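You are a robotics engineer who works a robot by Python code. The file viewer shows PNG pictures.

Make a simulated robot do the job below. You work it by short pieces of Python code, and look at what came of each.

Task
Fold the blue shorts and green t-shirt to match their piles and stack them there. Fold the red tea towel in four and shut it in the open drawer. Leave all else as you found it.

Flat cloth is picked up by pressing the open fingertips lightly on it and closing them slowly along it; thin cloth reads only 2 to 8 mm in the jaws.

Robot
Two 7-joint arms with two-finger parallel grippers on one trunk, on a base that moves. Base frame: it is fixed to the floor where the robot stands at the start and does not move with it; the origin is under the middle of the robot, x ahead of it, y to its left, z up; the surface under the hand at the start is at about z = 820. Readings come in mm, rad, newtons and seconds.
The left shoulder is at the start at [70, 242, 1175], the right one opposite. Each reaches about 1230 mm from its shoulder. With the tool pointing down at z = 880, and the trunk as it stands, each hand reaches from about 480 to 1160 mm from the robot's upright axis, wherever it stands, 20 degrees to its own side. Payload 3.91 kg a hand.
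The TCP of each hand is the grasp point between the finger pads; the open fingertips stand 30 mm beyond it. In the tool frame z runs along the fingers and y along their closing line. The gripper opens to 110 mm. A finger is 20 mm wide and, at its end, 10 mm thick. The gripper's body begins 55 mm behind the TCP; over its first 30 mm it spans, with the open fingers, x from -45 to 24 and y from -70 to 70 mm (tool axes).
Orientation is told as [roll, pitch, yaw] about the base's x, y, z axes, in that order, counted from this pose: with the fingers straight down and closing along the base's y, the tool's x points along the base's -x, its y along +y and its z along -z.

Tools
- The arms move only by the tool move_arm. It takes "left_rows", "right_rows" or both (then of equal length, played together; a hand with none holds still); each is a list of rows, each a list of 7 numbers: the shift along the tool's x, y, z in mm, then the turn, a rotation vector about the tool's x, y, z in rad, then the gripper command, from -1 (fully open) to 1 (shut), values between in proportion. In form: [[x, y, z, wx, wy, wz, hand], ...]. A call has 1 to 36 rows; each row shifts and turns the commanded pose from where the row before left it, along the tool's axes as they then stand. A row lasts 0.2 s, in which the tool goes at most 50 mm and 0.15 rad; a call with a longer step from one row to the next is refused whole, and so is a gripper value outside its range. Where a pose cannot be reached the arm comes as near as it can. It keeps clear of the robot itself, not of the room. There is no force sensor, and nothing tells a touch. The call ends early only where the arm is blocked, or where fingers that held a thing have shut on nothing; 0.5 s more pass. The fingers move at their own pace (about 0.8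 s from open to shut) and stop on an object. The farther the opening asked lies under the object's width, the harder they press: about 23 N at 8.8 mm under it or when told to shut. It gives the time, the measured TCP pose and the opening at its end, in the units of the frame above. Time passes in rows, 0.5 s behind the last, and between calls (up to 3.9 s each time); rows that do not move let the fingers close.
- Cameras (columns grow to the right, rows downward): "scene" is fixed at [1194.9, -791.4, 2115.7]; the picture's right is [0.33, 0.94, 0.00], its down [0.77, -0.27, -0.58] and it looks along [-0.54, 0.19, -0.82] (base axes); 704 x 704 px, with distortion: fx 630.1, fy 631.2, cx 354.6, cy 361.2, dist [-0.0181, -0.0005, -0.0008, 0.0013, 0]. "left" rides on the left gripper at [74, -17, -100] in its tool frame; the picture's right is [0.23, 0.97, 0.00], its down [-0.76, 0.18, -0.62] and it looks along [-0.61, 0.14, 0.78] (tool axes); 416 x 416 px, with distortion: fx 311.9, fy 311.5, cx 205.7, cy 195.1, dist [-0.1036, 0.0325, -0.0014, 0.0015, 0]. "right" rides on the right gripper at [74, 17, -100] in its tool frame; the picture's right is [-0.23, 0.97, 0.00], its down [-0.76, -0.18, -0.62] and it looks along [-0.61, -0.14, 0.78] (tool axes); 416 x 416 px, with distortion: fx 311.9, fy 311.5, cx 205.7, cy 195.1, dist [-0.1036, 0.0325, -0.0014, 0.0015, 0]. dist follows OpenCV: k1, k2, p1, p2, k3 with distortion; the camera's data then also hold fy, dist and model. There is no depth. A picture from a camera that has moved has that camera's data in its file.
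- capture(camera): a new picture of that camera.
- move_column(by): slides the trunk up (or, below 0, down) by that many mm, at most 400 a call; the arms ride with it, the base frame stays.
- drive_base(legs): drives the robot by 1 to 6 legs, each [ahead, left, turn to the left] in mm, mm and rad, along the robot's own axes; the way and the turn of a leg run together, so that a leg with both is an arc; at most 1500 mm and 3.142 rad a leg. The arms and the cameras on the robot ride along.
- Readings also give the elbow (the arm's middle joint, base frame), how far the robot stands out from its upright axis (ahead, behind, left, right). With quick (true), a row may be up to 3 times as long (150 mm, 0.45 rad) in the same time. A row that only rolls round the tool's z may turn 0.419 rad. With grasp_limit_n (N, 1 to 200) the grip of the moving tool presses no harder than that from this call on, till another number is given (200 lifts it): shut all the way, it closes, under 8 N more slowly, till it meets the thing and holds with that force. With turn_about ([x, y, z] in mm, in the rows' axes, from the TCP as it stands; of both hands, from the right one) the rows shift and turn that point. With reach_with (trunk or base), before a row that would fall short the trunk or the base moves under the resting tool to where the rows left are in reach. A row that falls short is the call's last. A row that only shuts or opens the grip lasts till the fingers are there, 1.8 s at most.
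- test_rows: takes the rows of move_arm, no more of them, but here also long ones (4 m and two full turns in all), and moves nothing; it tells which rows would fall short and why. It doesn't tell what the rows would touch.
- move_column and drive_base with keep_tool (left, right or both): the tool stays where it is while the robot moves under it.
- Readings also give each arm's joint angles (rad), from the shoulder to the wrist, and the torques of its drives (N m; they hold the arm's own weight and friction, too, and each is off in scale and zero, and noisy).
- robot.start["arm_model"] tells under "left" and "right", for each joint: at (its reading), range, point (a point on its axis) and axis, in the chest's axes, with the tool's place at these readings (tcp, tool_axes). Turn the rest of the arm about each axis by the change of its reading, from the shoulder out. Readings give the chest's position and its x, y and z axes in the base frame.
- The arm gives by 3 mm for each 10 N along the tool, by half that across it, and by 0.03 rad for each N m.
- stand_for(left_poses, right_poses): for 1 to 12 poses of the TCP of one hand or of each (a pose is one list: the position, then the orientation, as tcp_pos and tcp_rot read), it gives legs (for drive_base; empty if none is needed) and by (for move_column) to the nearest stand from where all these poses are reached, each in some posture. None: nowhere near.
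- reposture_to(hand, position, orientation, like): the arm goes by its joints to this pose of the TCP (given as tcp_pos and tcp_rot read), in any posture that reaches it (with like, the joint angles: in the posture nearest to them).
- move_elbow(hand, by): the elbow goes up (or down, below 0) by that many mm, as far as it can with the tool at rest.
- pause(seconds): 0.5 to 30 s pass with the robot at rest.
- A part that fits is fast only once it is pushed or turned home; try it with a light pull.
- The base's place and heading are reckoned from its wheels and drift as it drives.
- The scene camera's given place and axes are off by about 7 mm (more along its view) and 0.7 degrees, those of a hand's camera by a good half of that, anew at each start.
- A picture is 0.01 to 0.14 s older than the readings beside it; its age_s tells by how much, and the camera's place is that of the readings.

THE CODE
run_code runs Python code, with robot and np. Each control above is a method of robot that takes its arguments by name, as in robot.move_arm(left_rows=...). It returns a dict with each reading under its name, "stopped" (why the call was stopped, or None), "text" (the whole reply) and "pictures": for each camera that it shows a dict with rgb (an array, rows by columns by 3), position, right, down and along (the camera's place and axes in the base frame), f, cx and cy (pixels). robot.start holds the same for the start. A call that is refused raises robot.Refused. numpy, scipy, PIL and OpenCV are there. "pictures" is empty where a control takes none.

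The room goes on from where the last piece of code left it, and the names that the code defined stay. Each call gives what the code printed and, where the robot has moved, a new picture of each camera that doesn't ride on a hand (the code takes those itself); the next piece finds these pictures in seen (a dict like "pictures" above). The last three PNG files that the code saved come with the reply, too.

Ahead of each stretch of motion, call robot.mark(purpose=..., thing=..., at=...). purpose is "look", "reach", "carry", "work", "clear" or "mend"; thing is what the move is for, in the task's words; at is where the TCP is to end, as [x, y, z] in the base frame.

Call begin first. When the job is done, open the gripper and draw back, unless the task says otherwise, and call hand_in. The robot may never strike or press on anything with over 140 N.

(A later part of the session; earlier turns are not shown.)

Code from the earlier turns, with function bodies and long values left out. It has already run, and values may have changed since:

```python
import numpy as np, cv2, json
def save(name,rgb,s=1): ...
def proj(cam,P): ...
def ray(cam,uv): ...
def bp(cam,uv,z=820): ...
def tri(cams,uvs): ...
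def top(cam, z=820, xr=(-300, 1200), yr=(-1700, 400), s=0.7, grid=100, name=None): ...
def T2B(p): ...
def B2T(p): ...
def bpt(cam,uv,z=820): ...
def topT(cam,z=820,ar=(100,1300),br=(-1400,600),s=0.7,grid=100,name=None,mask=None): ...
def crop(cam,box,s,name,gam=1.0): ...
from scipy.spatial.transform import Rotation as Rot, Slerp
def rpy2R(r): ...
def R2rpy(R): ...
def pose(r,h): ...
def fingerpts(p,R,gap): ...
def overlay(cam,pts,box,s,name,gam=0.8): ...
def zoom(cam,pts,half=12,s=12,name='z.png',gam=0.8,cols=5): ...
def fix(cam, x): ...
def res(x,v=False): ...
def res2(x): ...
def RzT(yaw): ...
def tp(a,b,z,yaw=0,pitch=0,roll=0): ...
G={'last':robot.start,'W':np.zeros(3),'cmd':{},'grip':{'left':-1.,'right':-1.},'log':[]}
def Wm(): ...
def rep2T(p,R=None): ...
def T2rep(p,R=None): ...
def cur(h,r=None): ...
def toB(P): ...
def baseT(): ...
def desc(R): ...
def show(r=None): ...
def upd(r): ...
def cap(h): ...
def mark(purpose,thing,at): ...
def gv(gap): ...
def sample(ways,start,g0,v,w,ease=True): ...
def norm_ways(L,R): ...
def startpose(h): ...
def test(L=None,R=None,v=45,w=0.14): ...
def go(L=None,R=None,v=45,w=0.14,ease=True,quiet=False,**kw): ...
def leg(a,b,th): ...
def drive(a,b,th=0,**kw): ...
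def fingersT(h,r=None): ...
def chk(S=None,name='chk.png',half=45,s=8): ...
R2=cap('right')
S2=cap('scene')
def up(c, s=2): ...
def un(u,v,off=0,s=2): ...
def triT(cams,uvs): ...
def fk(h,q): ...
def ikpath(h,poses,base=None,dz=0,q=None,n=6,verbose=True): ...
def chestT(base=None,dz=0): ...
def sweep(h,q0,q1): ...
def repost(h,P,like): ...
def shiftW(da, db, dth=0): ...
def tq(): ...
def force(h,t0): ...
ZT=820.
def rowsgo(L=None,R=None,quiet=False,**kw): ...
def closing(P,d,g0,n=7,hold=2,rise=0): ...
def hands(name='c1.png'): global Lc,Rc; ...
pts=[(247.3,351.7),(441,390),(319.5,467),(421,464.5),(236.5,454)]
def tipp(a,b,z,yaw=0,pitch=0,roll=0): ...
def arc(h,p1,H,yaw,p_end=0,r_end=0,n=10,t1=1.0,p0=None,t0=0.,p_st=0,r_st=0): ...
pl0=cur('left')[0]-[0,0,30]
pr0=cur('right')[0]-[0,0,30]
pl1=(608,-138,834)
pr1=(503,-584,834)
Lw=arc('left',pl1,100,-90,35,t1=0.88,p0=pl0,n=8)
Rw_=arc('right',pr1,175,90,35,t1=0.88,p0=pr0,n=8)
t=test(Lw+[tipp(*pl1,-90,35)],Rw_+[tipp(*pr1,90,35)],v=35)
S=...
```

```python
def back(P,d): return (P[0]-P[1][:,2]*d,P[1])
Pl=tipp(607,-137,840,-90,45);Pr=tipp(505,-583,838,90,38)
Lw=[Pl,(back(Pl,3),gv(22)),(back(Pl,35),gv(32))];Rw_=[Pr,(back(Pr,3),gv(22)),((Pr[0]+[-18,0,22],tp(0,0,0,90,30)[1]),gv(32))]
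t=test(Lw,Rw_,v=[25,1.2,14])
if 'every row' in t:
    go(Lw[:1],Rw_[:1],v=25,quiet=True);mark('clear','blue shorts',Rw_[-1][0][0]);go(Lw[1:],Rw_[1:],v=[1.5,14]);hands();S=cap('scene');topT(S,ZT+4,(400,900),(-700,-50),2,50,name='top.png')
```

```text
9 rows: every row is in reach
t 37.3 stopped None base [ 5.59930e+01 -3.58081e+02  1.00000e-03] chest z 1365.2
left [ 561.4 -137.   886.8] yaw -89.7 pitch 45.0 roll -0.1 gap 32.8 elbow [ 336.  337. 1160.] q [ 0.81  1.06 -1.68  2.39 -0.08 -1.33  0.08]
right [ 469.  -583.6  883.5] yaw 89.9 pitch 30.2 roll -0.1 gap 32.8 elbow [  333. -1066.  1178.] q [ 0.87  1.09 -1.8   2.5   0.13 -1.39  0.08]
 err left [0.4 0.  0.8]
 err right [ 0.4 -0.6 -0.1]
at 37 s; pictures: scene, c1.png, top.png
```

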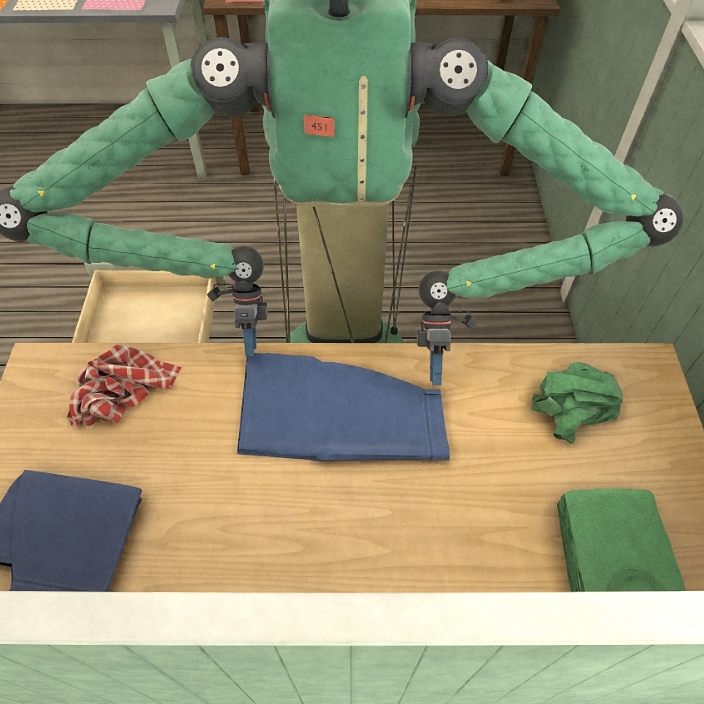

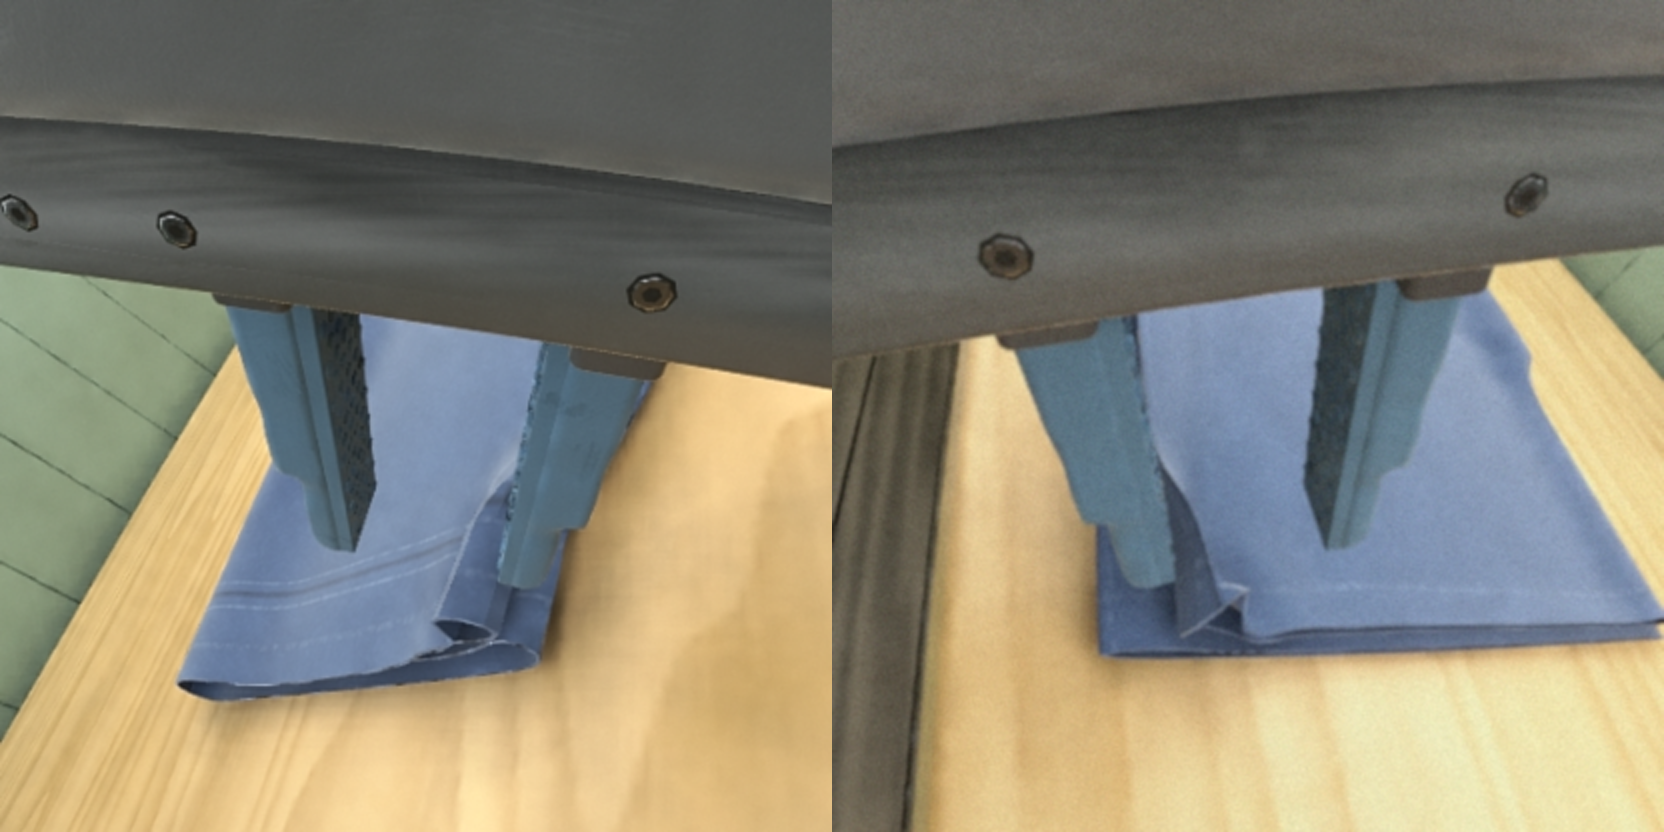

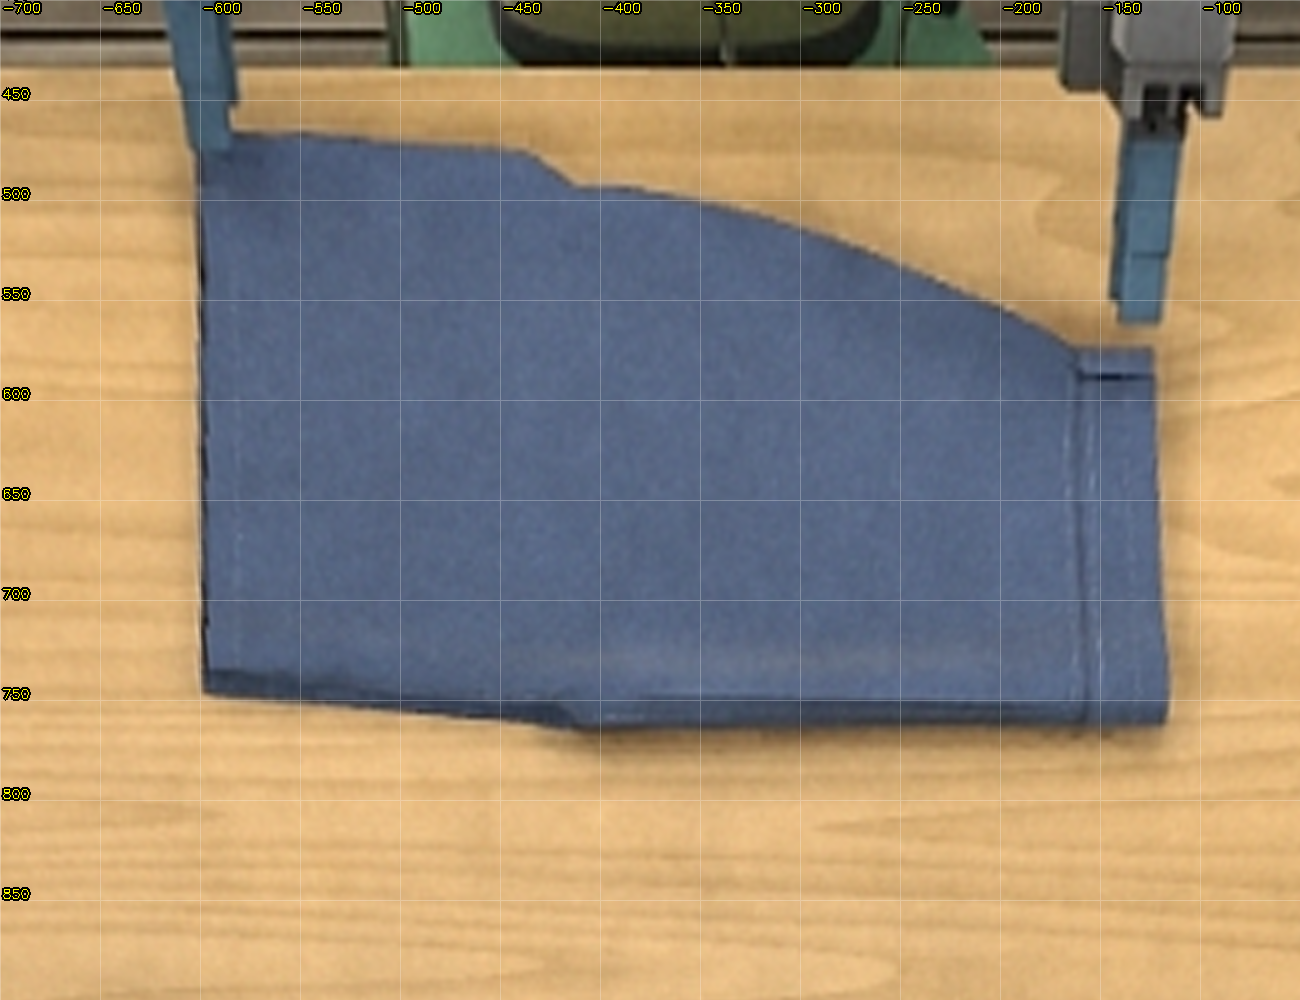

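```python
def projT(cam,P): return proj(cam,T2B(P))
def onplane(cam,uv,axis,val):
    o=B2T(cam['position']);d=B2T(ray(cam,uv));t=(val-o[axis])/d[:,axis];return (o+d*t[:,None]).round(1)
print('waist b=-124');print(onplane(Lc,[un(435,622),un(492,636),un(400,661),un(540,657),un(510,641),un(180,683),un(280,686),un(250,699)],1,-123))
print('hem b=-600');print(onplane(Rc,[un(1180,637,832),un(1243,590,832),un(1247,634,832),un(1100,654,832),un(1400,629,832),un(1400,646,832)],1,-600))
save('c1.png',np.hstack([up(Lc,6)[1600:2200,400:1800]]));save('c2.png',up(Rc,6)[1400:2100,700:2100])
```

```text
waist b=-124
[[ 592.8 -123.   848.6]
 [ 583.2 -123.   837.6]
 [ 625.2 -123.   830.5]
 [ 578.9 -123.   823.3]
 [ 580.4 -123.   833.8]
 [ 779.4 -123.   831.8]
 [ 707.  -123.   820.8]
 [ 748.2 -123.   810.3]]
hem b=-600
[[ 476.1 -600.   836.7]
 [ 479.9 -600.   859.9]
 [ 493.2 -600.   838.5]
 [ 460.3 -600.   827.1]
 [ 542.5 -600.   841.2]
 [ 553.1 -600.   829.4]]
at 37 s; pictures: c1.png, c2.png
```

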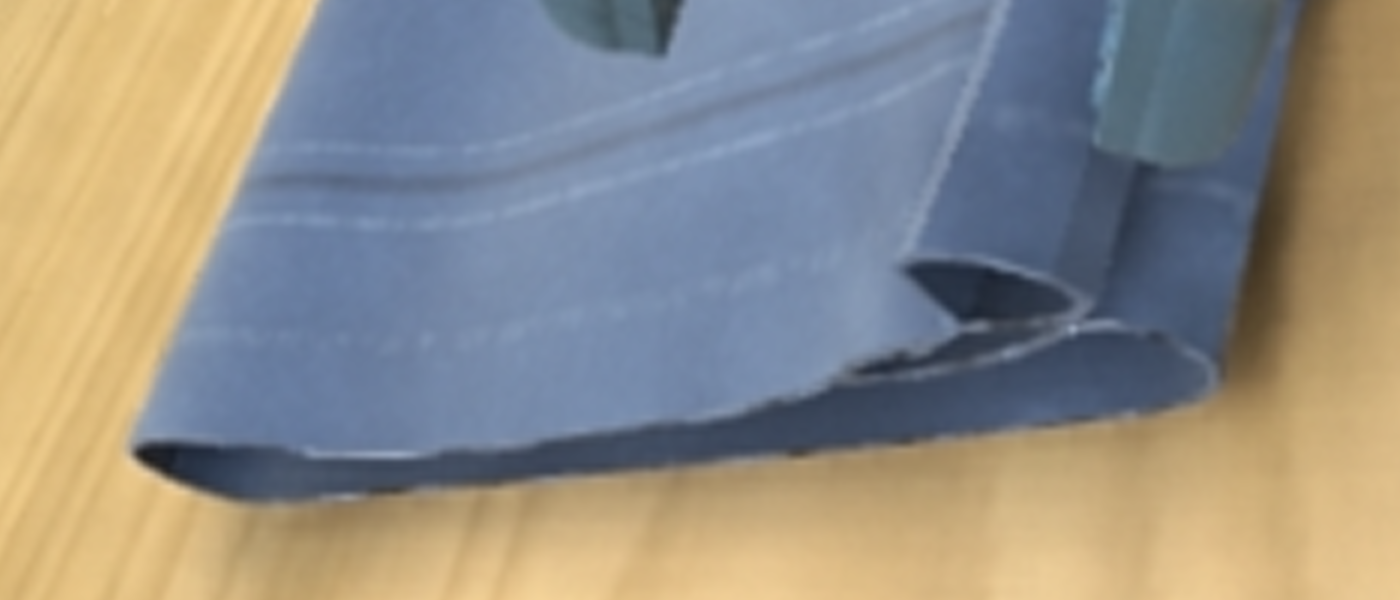

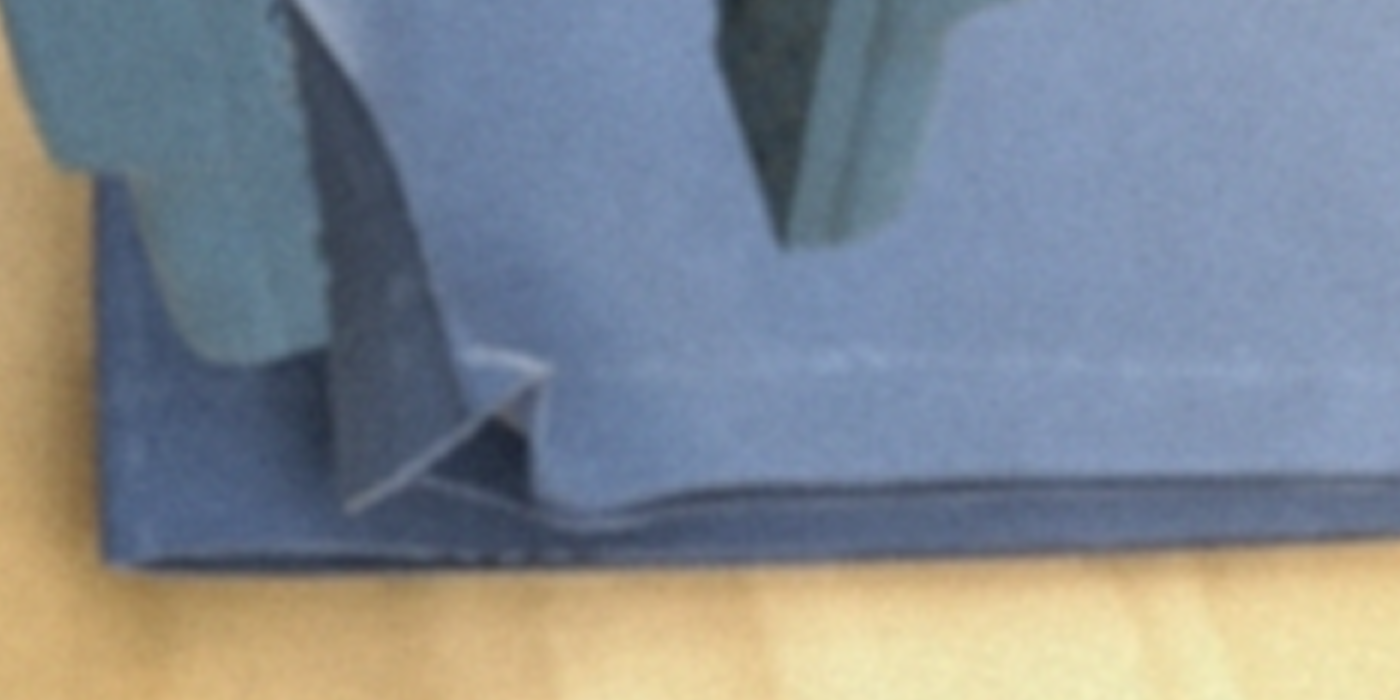

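```python
for z in(843,847,851):
    print(z,bpt(R2,[un(1241,523,832),un(1427,502,832),un(1252,716,832),un(1443,518,832),un(1243,541,832)],z).round(0)[:,:2].tolist(),bpt(S2,[(25,470.3),(141.3,489.5),(13,578)],z).round(0)[:,:2].tolist())
for z in(834,839): print(z,bpt(R2,[un(1556,526,832),un(1480,533,832)],z).round(0)[:,:2].tolist(),bpt(S2,[(0,562),(12,564)],z).round(0)[:,:2].tolist())
Lw=[(tipp(612,-140,862,-90,32),gv(12)),(tipp(628,-141,836,-90,30),gv(6)),tipp(600,-141,833,-90,30),tipp(565,-141,833,-90,30),tipp(560,-141,870,-90,25)]
Rw_=[(tipp(512,-586,866,90,28),gv(12)),(tipp(526,-587,834,90,28),gv(6)),tipp(498,-587,830,90,28),tipp(462,-587,830,90,26),tipp(462,-580,870,90,18)]
t=test(Lw,Rw_,v=[25,20,14,14,25])
if 'every row' in t:
    mark('work','blue shorts',Rw_[-1][0]);go(Lw,Rw_,v=[25,20,14,14,25]);hands();S=cap('scene');topT(S,ZT+4,(400,900),(-700,-50),2,50,name='top.png')
```

```text
843 [[1106.0, -836.0], [1071.0, -1020.0], [847.0, -798.0], [1034.0, -1019.0], [1069.0, -831.0]] [[798.0, -1059.0], [843.0, -793.0], [1033.0, -1015.0]]
847 [[1098.0, -835.0], [1064.0, -1017.0], [843.0, -798.0], [1027.0, -1016.0], [1061.0, -830.0]] [[800.0, -1057.0], [845.0, -791.0], [1034.0, -1013.0]]
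851 [[1090.0, -834.0], [1057.0, -1014.0], [839.0, -798.0], [1021.0, -1013.0], [1054.0, -830.0]] [[802.0, -1054.0], [846.0, -790.0], [1035.0, -1011.0]]
834 [[992.0, -1113.0], [1009.0, -1044.0]] [[998.0, -1056.0], [1002.0, -1031.0]]
839 [[985.0, -1107.0], [1001.0, -1040.0]] [[1000.0, -1054.0], [1003.0, -1028.0]]
11 rows: right hand would fall short: row 11 (row 11: joint 4 at its end (1 is at the shoulder); short by 5.0 mm and 0.017 rad; the last pose is in reach with the trunk moved by 50.0 mm; with reach_with the robot looks for a place from which the rows are in reach)
at 37 s; pictures: scene
```

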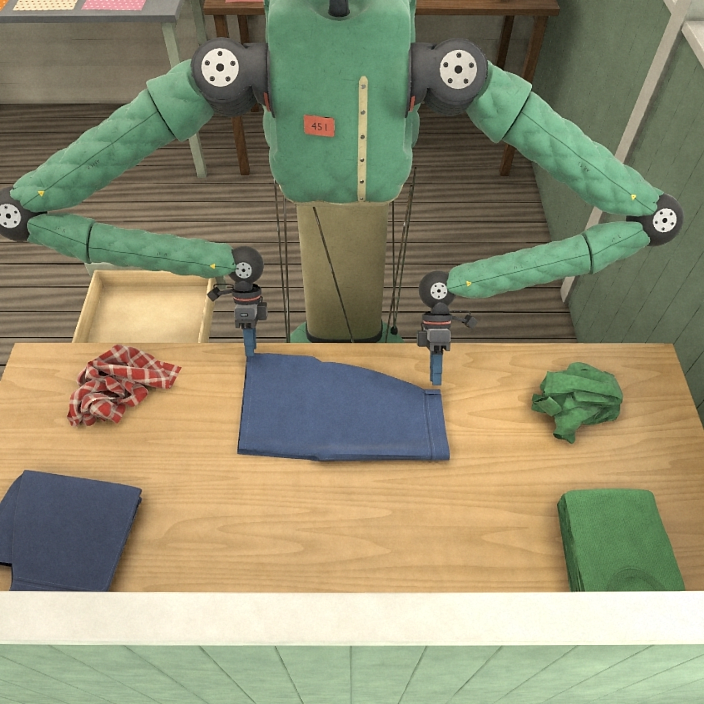

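```python
Rw_[-1]=tipp(468,-575,865,85,14)
t=test(Lw,Rw_,v=[25,20,14,14,25])
if 'every row' in t:
    mark('work','blue shorts',Rw_[-1][0]);go(Lw,Rw_,v=[25,20,14,14,25]);hands();S=cap('scene');topT(S,ZT+4,(400,900),(-700,-50),2,50,name='top.png')
```

```text
11 rows: every row is in reach
t 40.6 stopped None base [ 5.59930e+01 -3.58081e+02  1.00000e-03] chest z 1364.5
left [ 547.1 -140.8  898. ] yaw -89.8 pitch 25.0 roll -0.1 gap 6.8 elbow [ 360.  338. 1186.] q [ 0.93  1.06 -1.65  2.41  0.42 -1.34 -0.05]
right [ 462.  -574.4  893. ] yaw 84.9 pitch 14.2 roll 0.1 gap 6.5 elbow [  355. -1060.  1189.] q [ 0.94  1.07 -1.74  2.49  0.54 -1.4   0.08]
 err left [-0.3  0.2  0.8]
 err right [ 1.2  0.6 -1.1]
at 41 s; pictures: scene, c1.png, top.png
```

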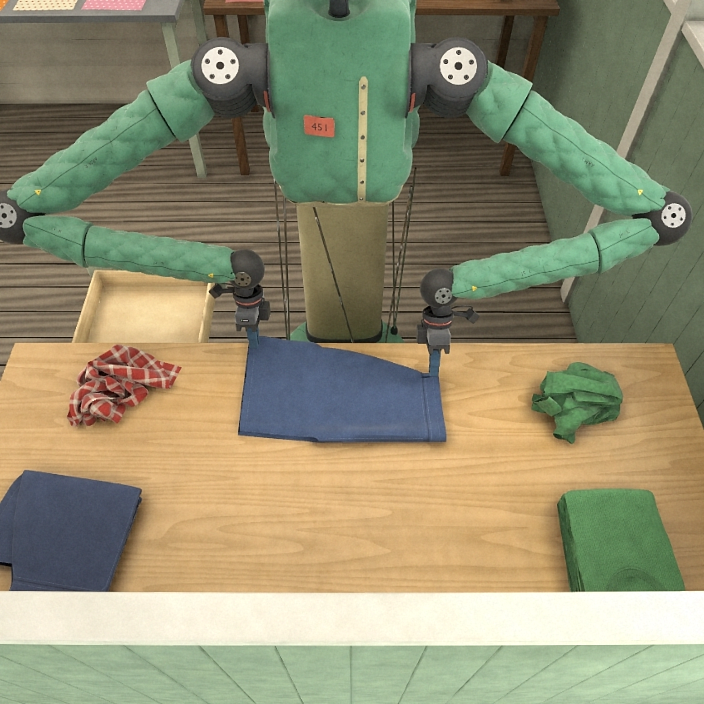

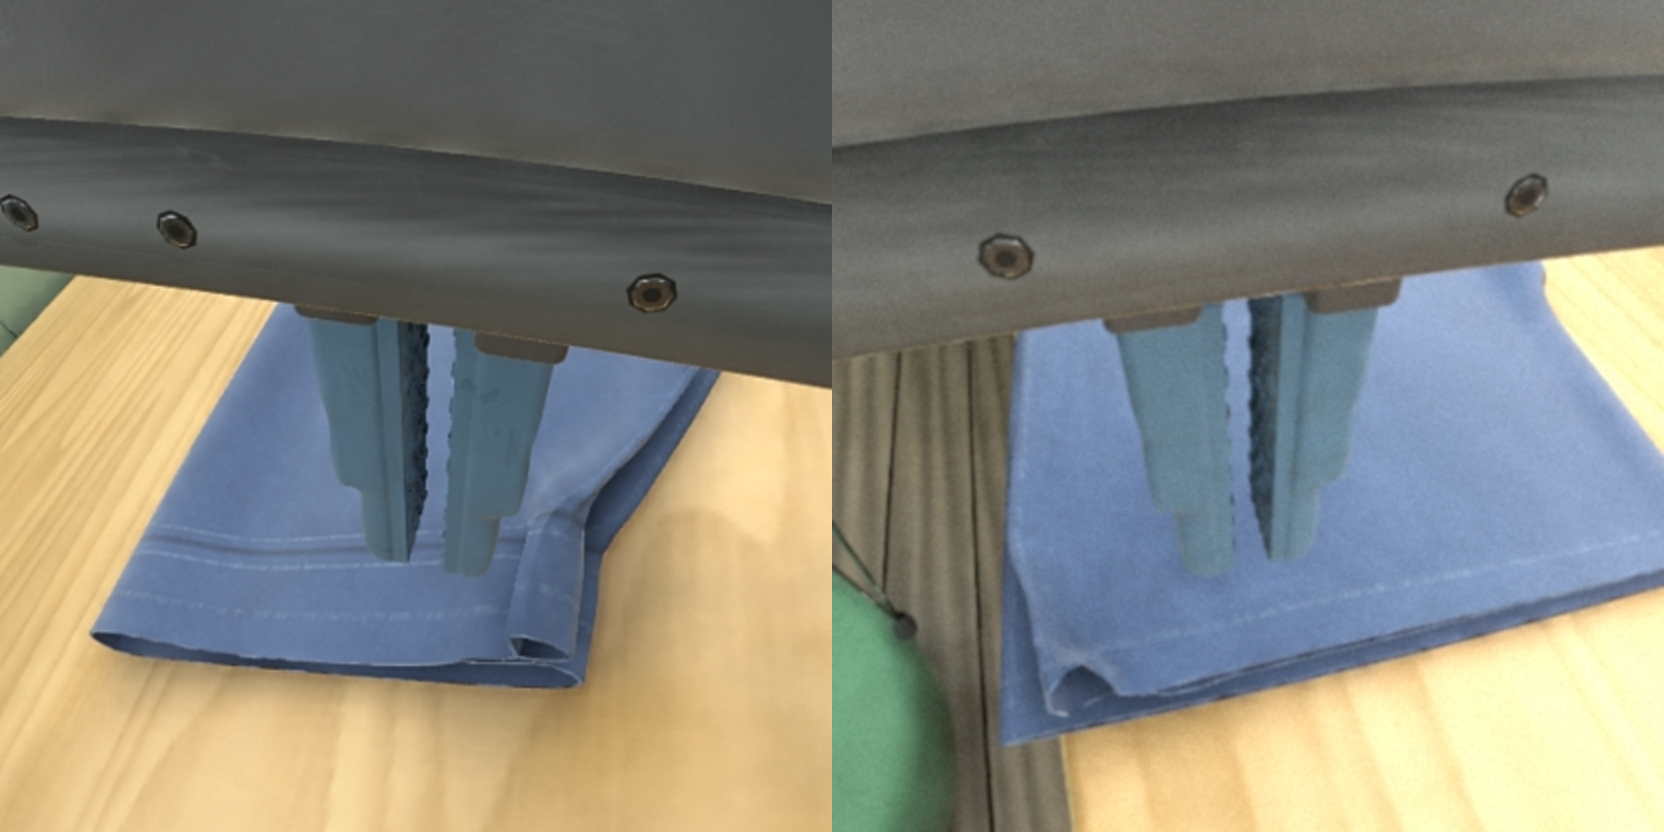

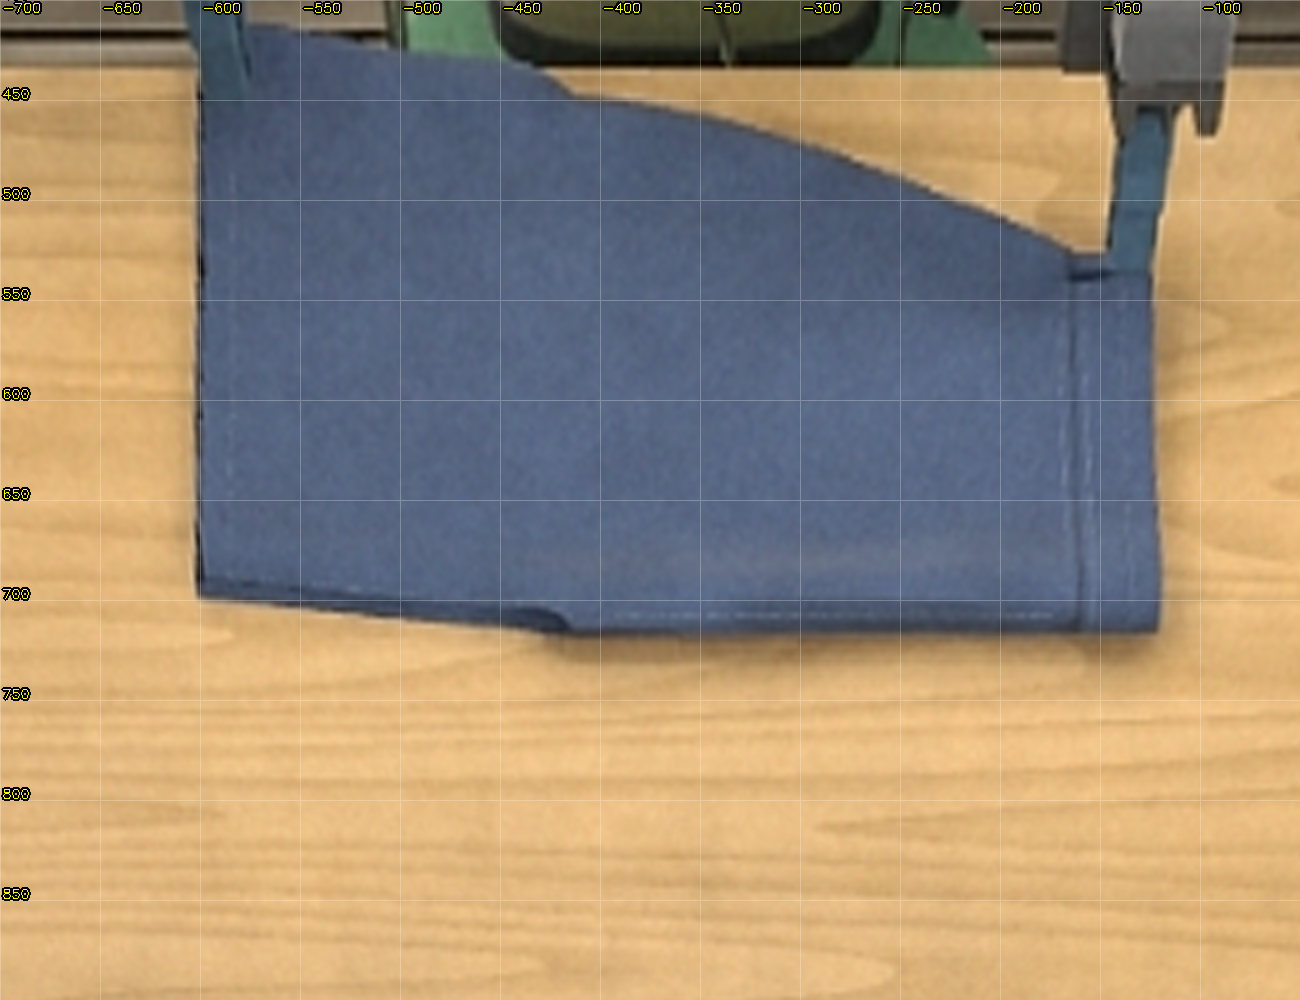

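```python
Lw=[(tp(640,-138,915,-130,10),gv(30)),(tp(700,-139,895,-180),gv(46))]
Rw_=[(tp(510,-370,925,45,5),gv(30)),(tp(555,-141,895,0),gv(46))]
t=test(Lw+[tp(700,-139,853,-180),tp(700,-390,1020,-180,0,15),tipp(700,-625,845,-180,0,45)],Rw_+[tp(555,-141,853,0),tp(555,-390,1020,0,0,15),tipp(555,-625,845,0,0,45)])
if 'every row' in t:
    mark('reach','blue shorts',[555,-141,853]);go(Lw,Rw_);hands()
    a=topT(Lc,ZT+8,(600,800),(-250,-50),3.5,20);b=topT(Rc,ZT+8,(470,670),(-250,-50),3.5,20);save('c2.png',np.hstack([a,b]))
```

```text
33 rows: every row is in reach
t 44.3 stopped None base [ 5.59930e+01 -3.58081e+02  1.00000e-03] chest z 1364.3
left [ 700.  -137.7  895.3] yaw -179.7 pitch -0.1 roll -0.0 gap 46.5 elbow [ 479.  280. 1261.] q [ 1.31  0.89 -1.8   1.99  1.22 -1.25 -1.96]
right [ 556.  -140.3  894.1] yaw -0.1 pitch -0.1 roll 0.0 gap 44.5 elbow [ 521. -635.  997.] q [ 0.81  0.13 -1.4   1.86  0.84 -1.8   1.58]
 err left [-0.   1.3  0.3]
 err right [ 1.   0.7 -0.9]
at 44 s; pictures: scene, c1.png, c2.png
```

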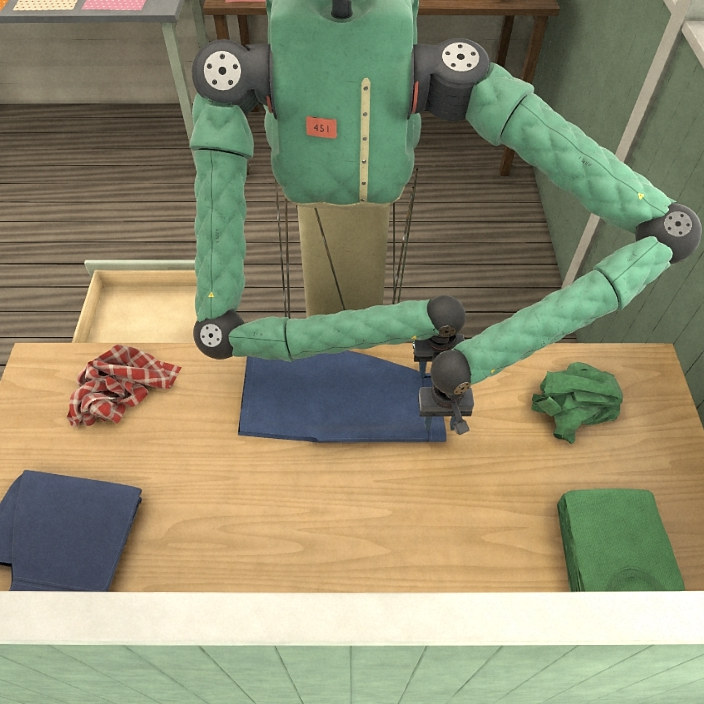

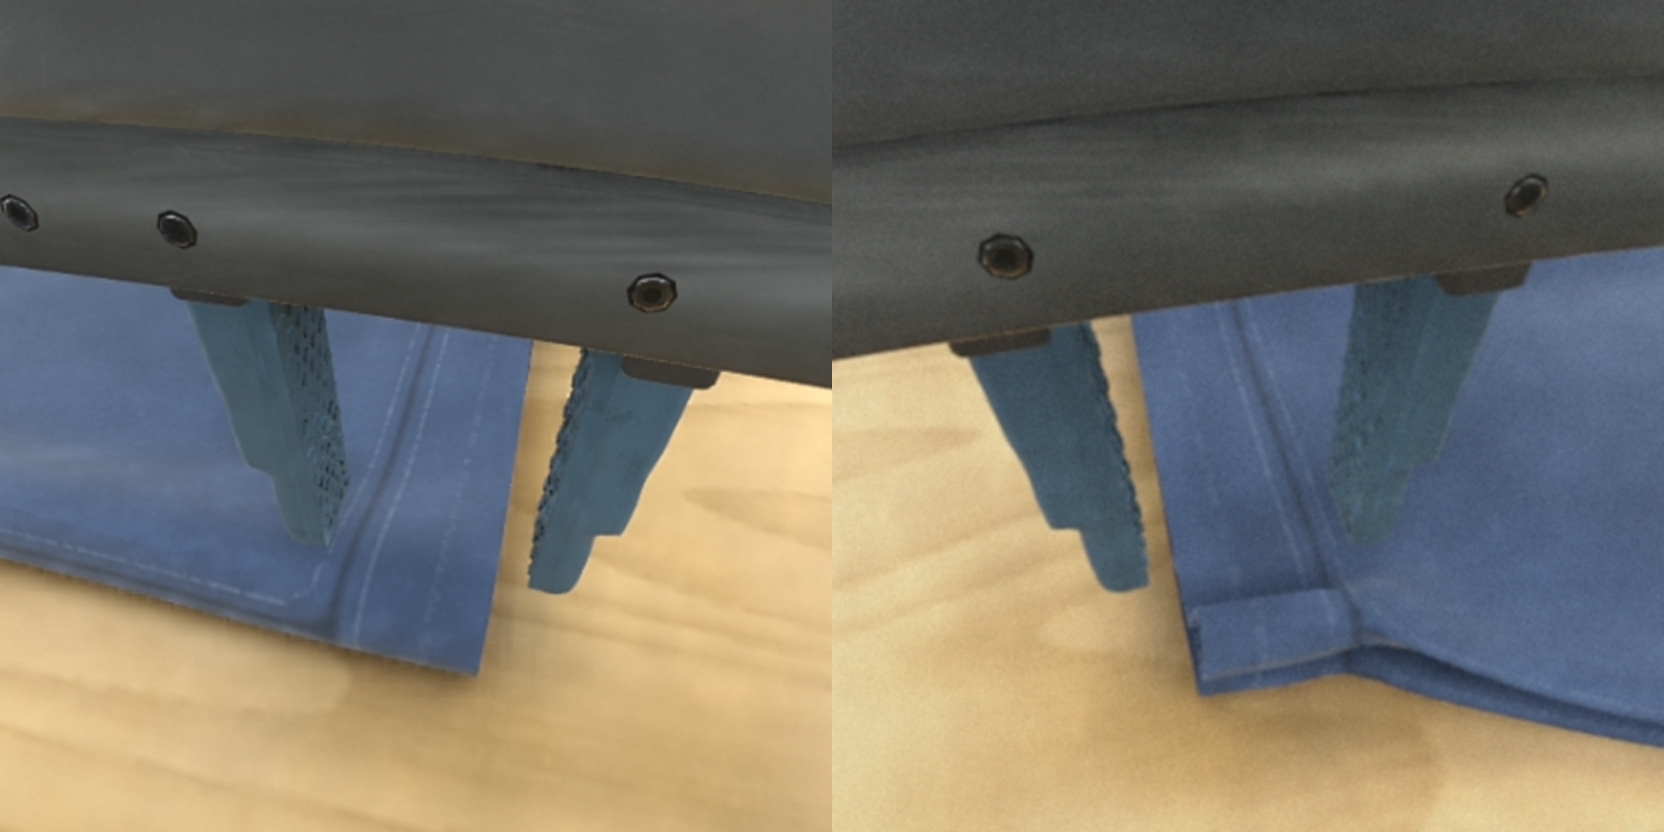

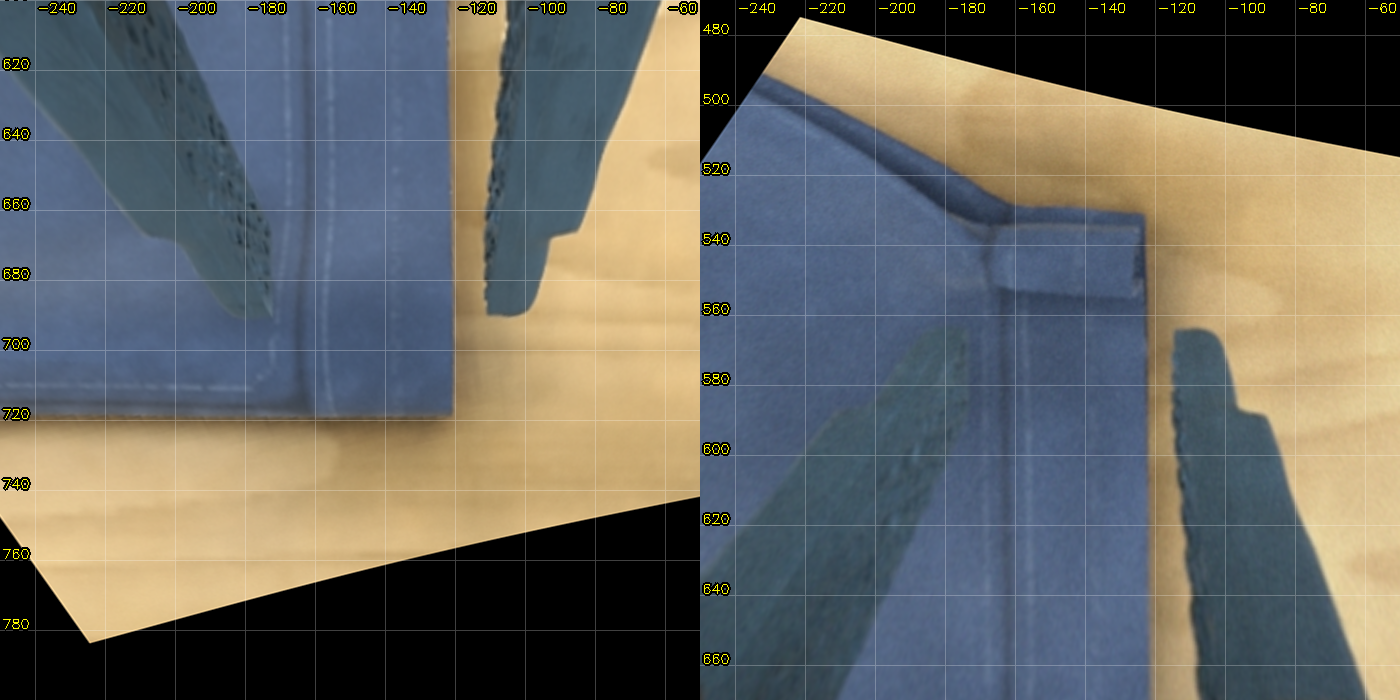

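```python
def vpose(P,dz): return (P[0]+[0,0,dz],P[1])
Pl=tipp(702,-136.5,821,-180,0,-4);Pr=tipp(560,-138.5,821,0,0,-4)
go([(vpose(Pl,12),gv(40)),Pl],[(vpose(Pr,12),gv(40)),Pr],v=[25,8]);hands('c1.png')
rowsgo(closing(Pl,(0,-15,0),gv(40),hold=3),closing(Pr,(0,-15,0),gv(40),hold=3));hands('c2.png');
```

```text
t 45.4 stopped None base [ 5.59930e+01 -3.58081e+02  1.00000e-03] chest z 1365.2
left [ 702.4 -134.   855.5] yaw -180.0 pitch 0.3 roll -4.4 gap 40.5 elbow [ 469.  283. 1240.] q [ 1.24  0.9  -1.79  1.94  1.2  -1.14 -2.01]
right [ 561.  -135.6  854.1] yaw -0.0 pitch 0.3 roll -4.2 gap 40.0 elbow [ 519. -622.  996.] q [ 0.81  0.1  -1.45  1.77  0.82 -1.8   1.56]
 err left [0.4 0.4 4.6]
 err right [1.  0.8 3.2]
t 47.7 stopped None base [ 5.59930e+01 -3.58081e+02  1.00000e-03] chest z 1364.9
left [ 701.7 -147.3  855.6] yaw -180.0 pitch 0.2 roll -4.4 gap 10.2 elbow [ 478.  275. 1240.] q [ 1.25  0.88 -1.81  1.94  1.21 -1.14 -1.99]
right [ 562.  -149.5  855.4] yaw 0.1 pitch 0.4 roll -4.0 gap 9.0 elbow [ 519. -636.  996.] q [ 0.81  0.13 -1.44  1.8   0.82 -1.8   1.55]
at 48 s; pictures: scene, c1.png, c2.png
```

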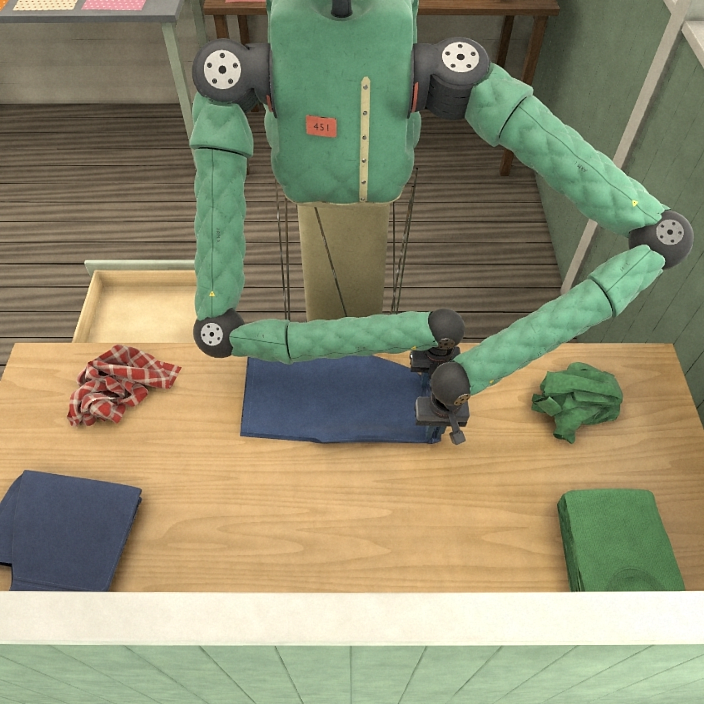

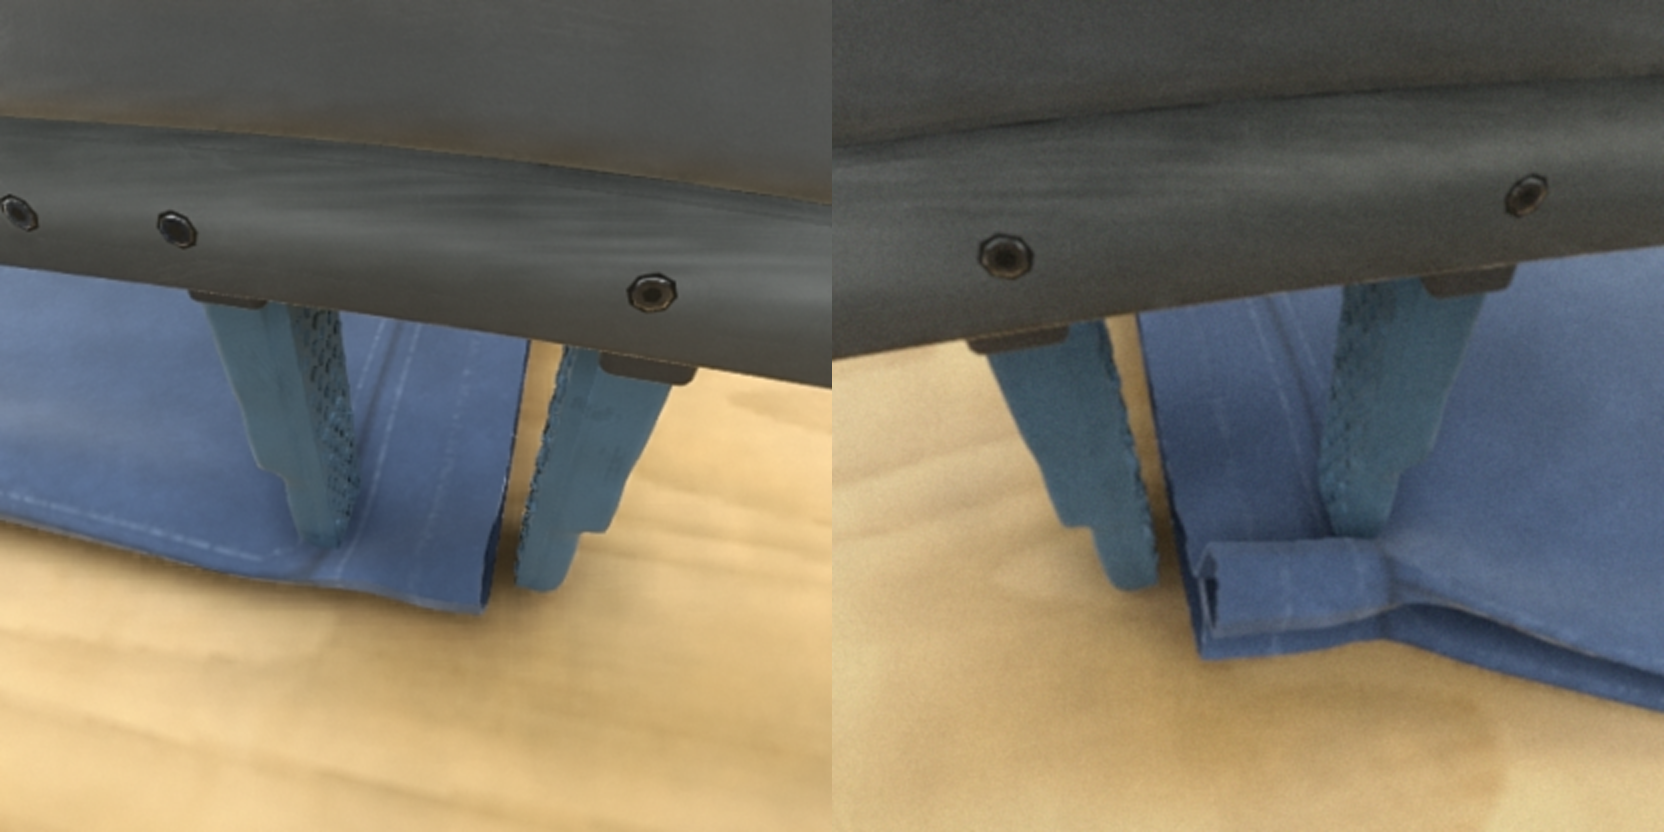

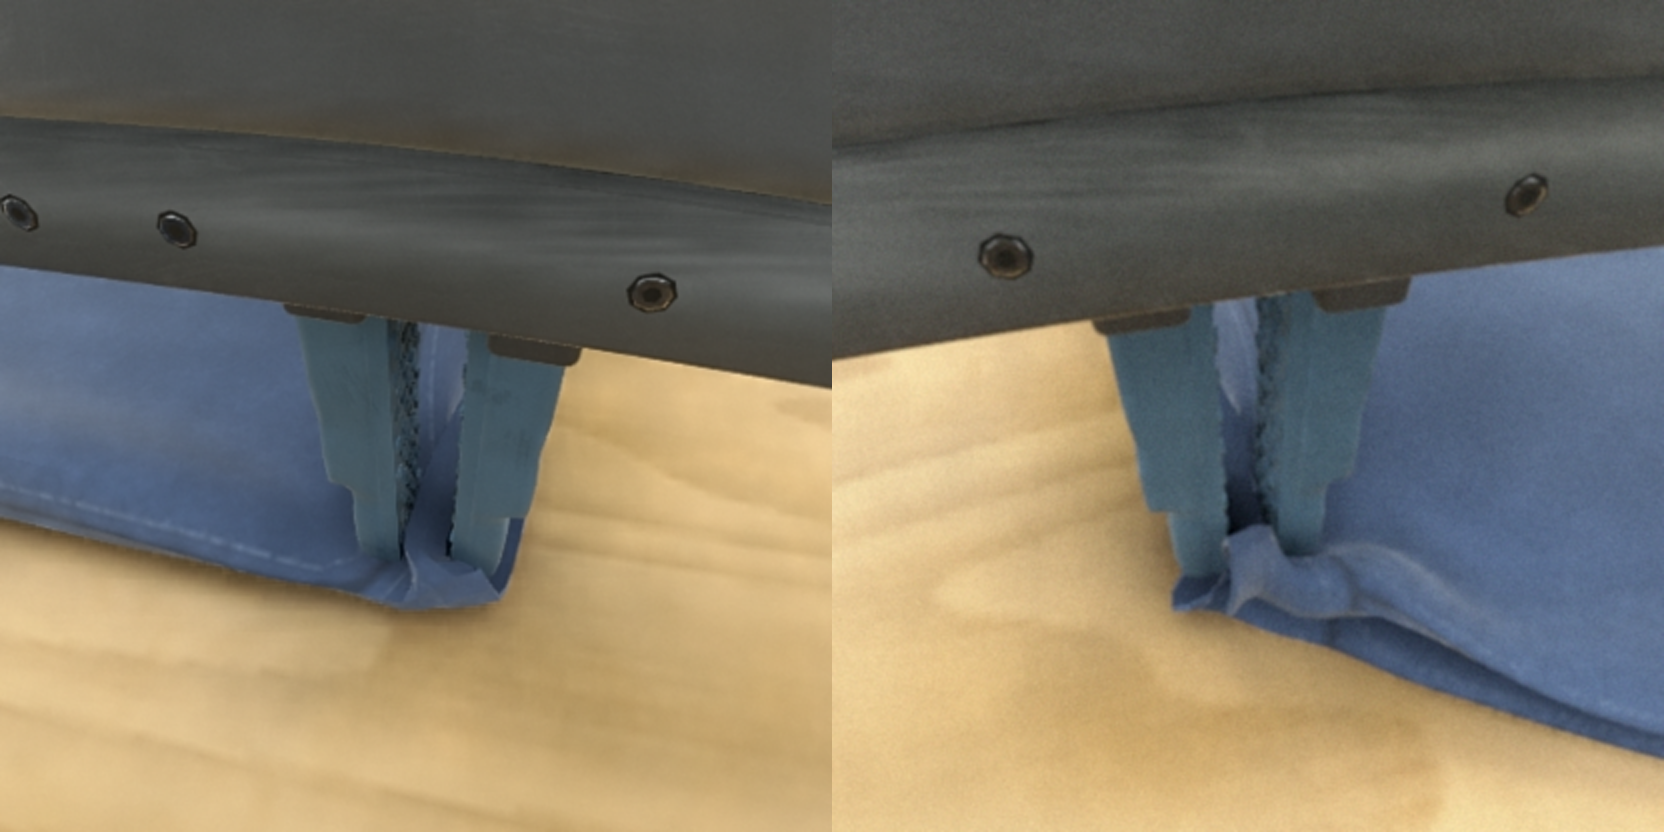

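```python
mark('work','blue shorts',[560,-640,865])
Lw=[tipp(702,-162,850,-180,0,-4),tipp(702,-205,900,-180,0,0)];Rw_=[tipp(561,-164,850,0,0,-4),tipp(561,-207,900,0,0,0)]
go(Lw,Rw_,v=25);hands();
```

```text
t 49.4 stopped None base [ 5.59600e+01 -3.57987e+02  1.00000e-03] chest z 1364.1
left [ 701.4 -203.6  930.8] yaw -179.9 pitch -0.1 roll -0.1 gap 9.8 elbow [ 518.  243. 1267.] q [ 1.34  0.8  -1.78  2.01  1.25 -1.31 -1.86]
right [ 561.8 -206.2  930.3] yaw 0.2 pitch 0.1 roll -0.4 gap 4.0 elbow [ 559. -703. 1057.] q [ 0.95  0.25 -1.46  1.99  0.98 -1.76  1.64]
 err left [-0.6  1.4  0.8]
 err right [0.8 0.8 0.3]
at 50 s; pictures: scene, c1.png
```

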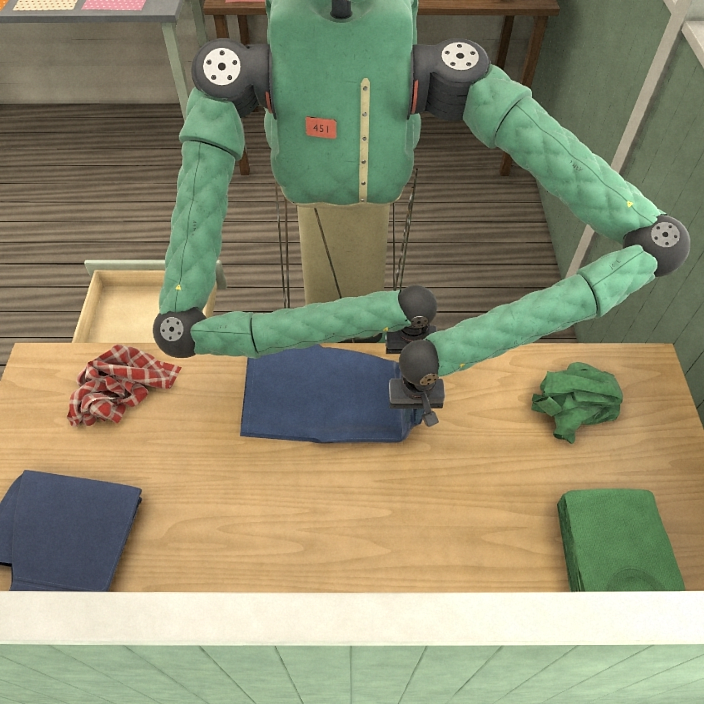

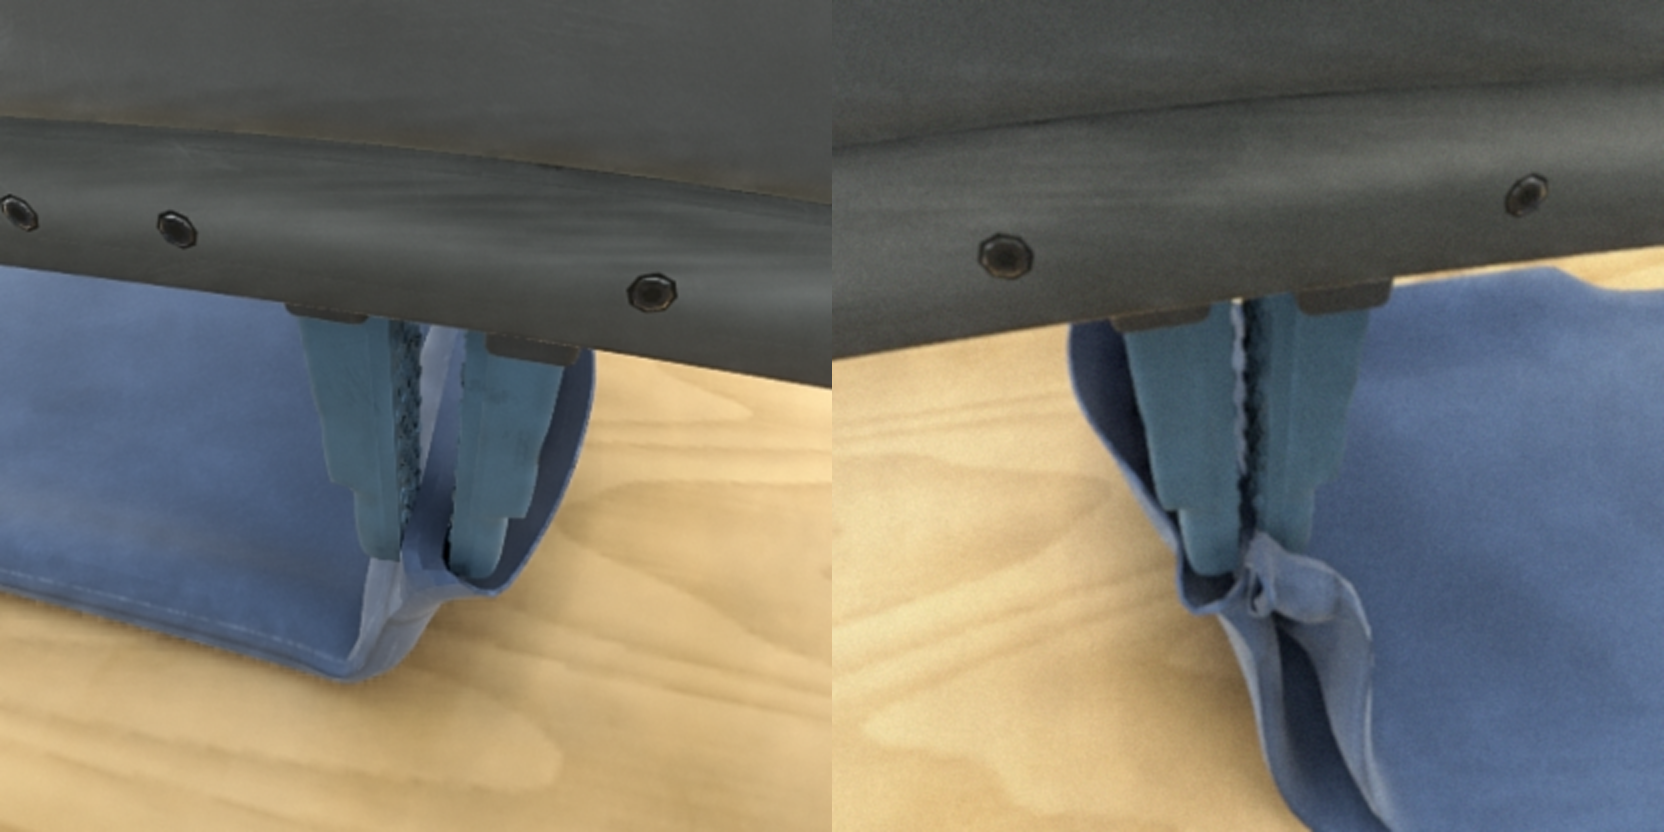

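```python
path=[(-290,965,8),(-396,995,18),(-500,970,28),(-575,915,37),(-605,880,42)]
Lw=[tipp(702,b,z,-180,0,r) for b,z,r in path];Rw_=[tipp(561,b-2,z,0,0,r) for b,z,r in path]
t=test(Lw,Rw_,v=35)
if 'every row' in t:
    go(Lw,Rw_,v=35);hands();S=cap('scene');topT(S,ZT+12,(380,800),(-800,-200),2,50,name='top.png')
```

```text
15 rows: every row is in reach
t 53.2 stopped None base [ 5.59930e+01 -3.58081e+02  1.00000e-03] chest z 1364.9
left [ 702.5 -625.9  903.3] yaw 180.0 pitch -0.3 roll 42.1 gap 10.2 elbow [ 627. -300. 1270.] q [ 1.42 -0.28 -2.04  1.19  1.54 -1.85 -1.63]
right [ 562.1 -629.   902. ] yaw -0.0 pitch 0.4 roll 42.0 gap 4.0 elbow [  237. -1107.  1203.] q [ 0.52  1.26 -1.1   2.17  1.62 -0.77  0.59]
 err left [ 0.5 -0.8  1. ]
 err right [ 1.1 -2.  -0.3]
at 53 s; pictures: scene, c1.png, top.png
```

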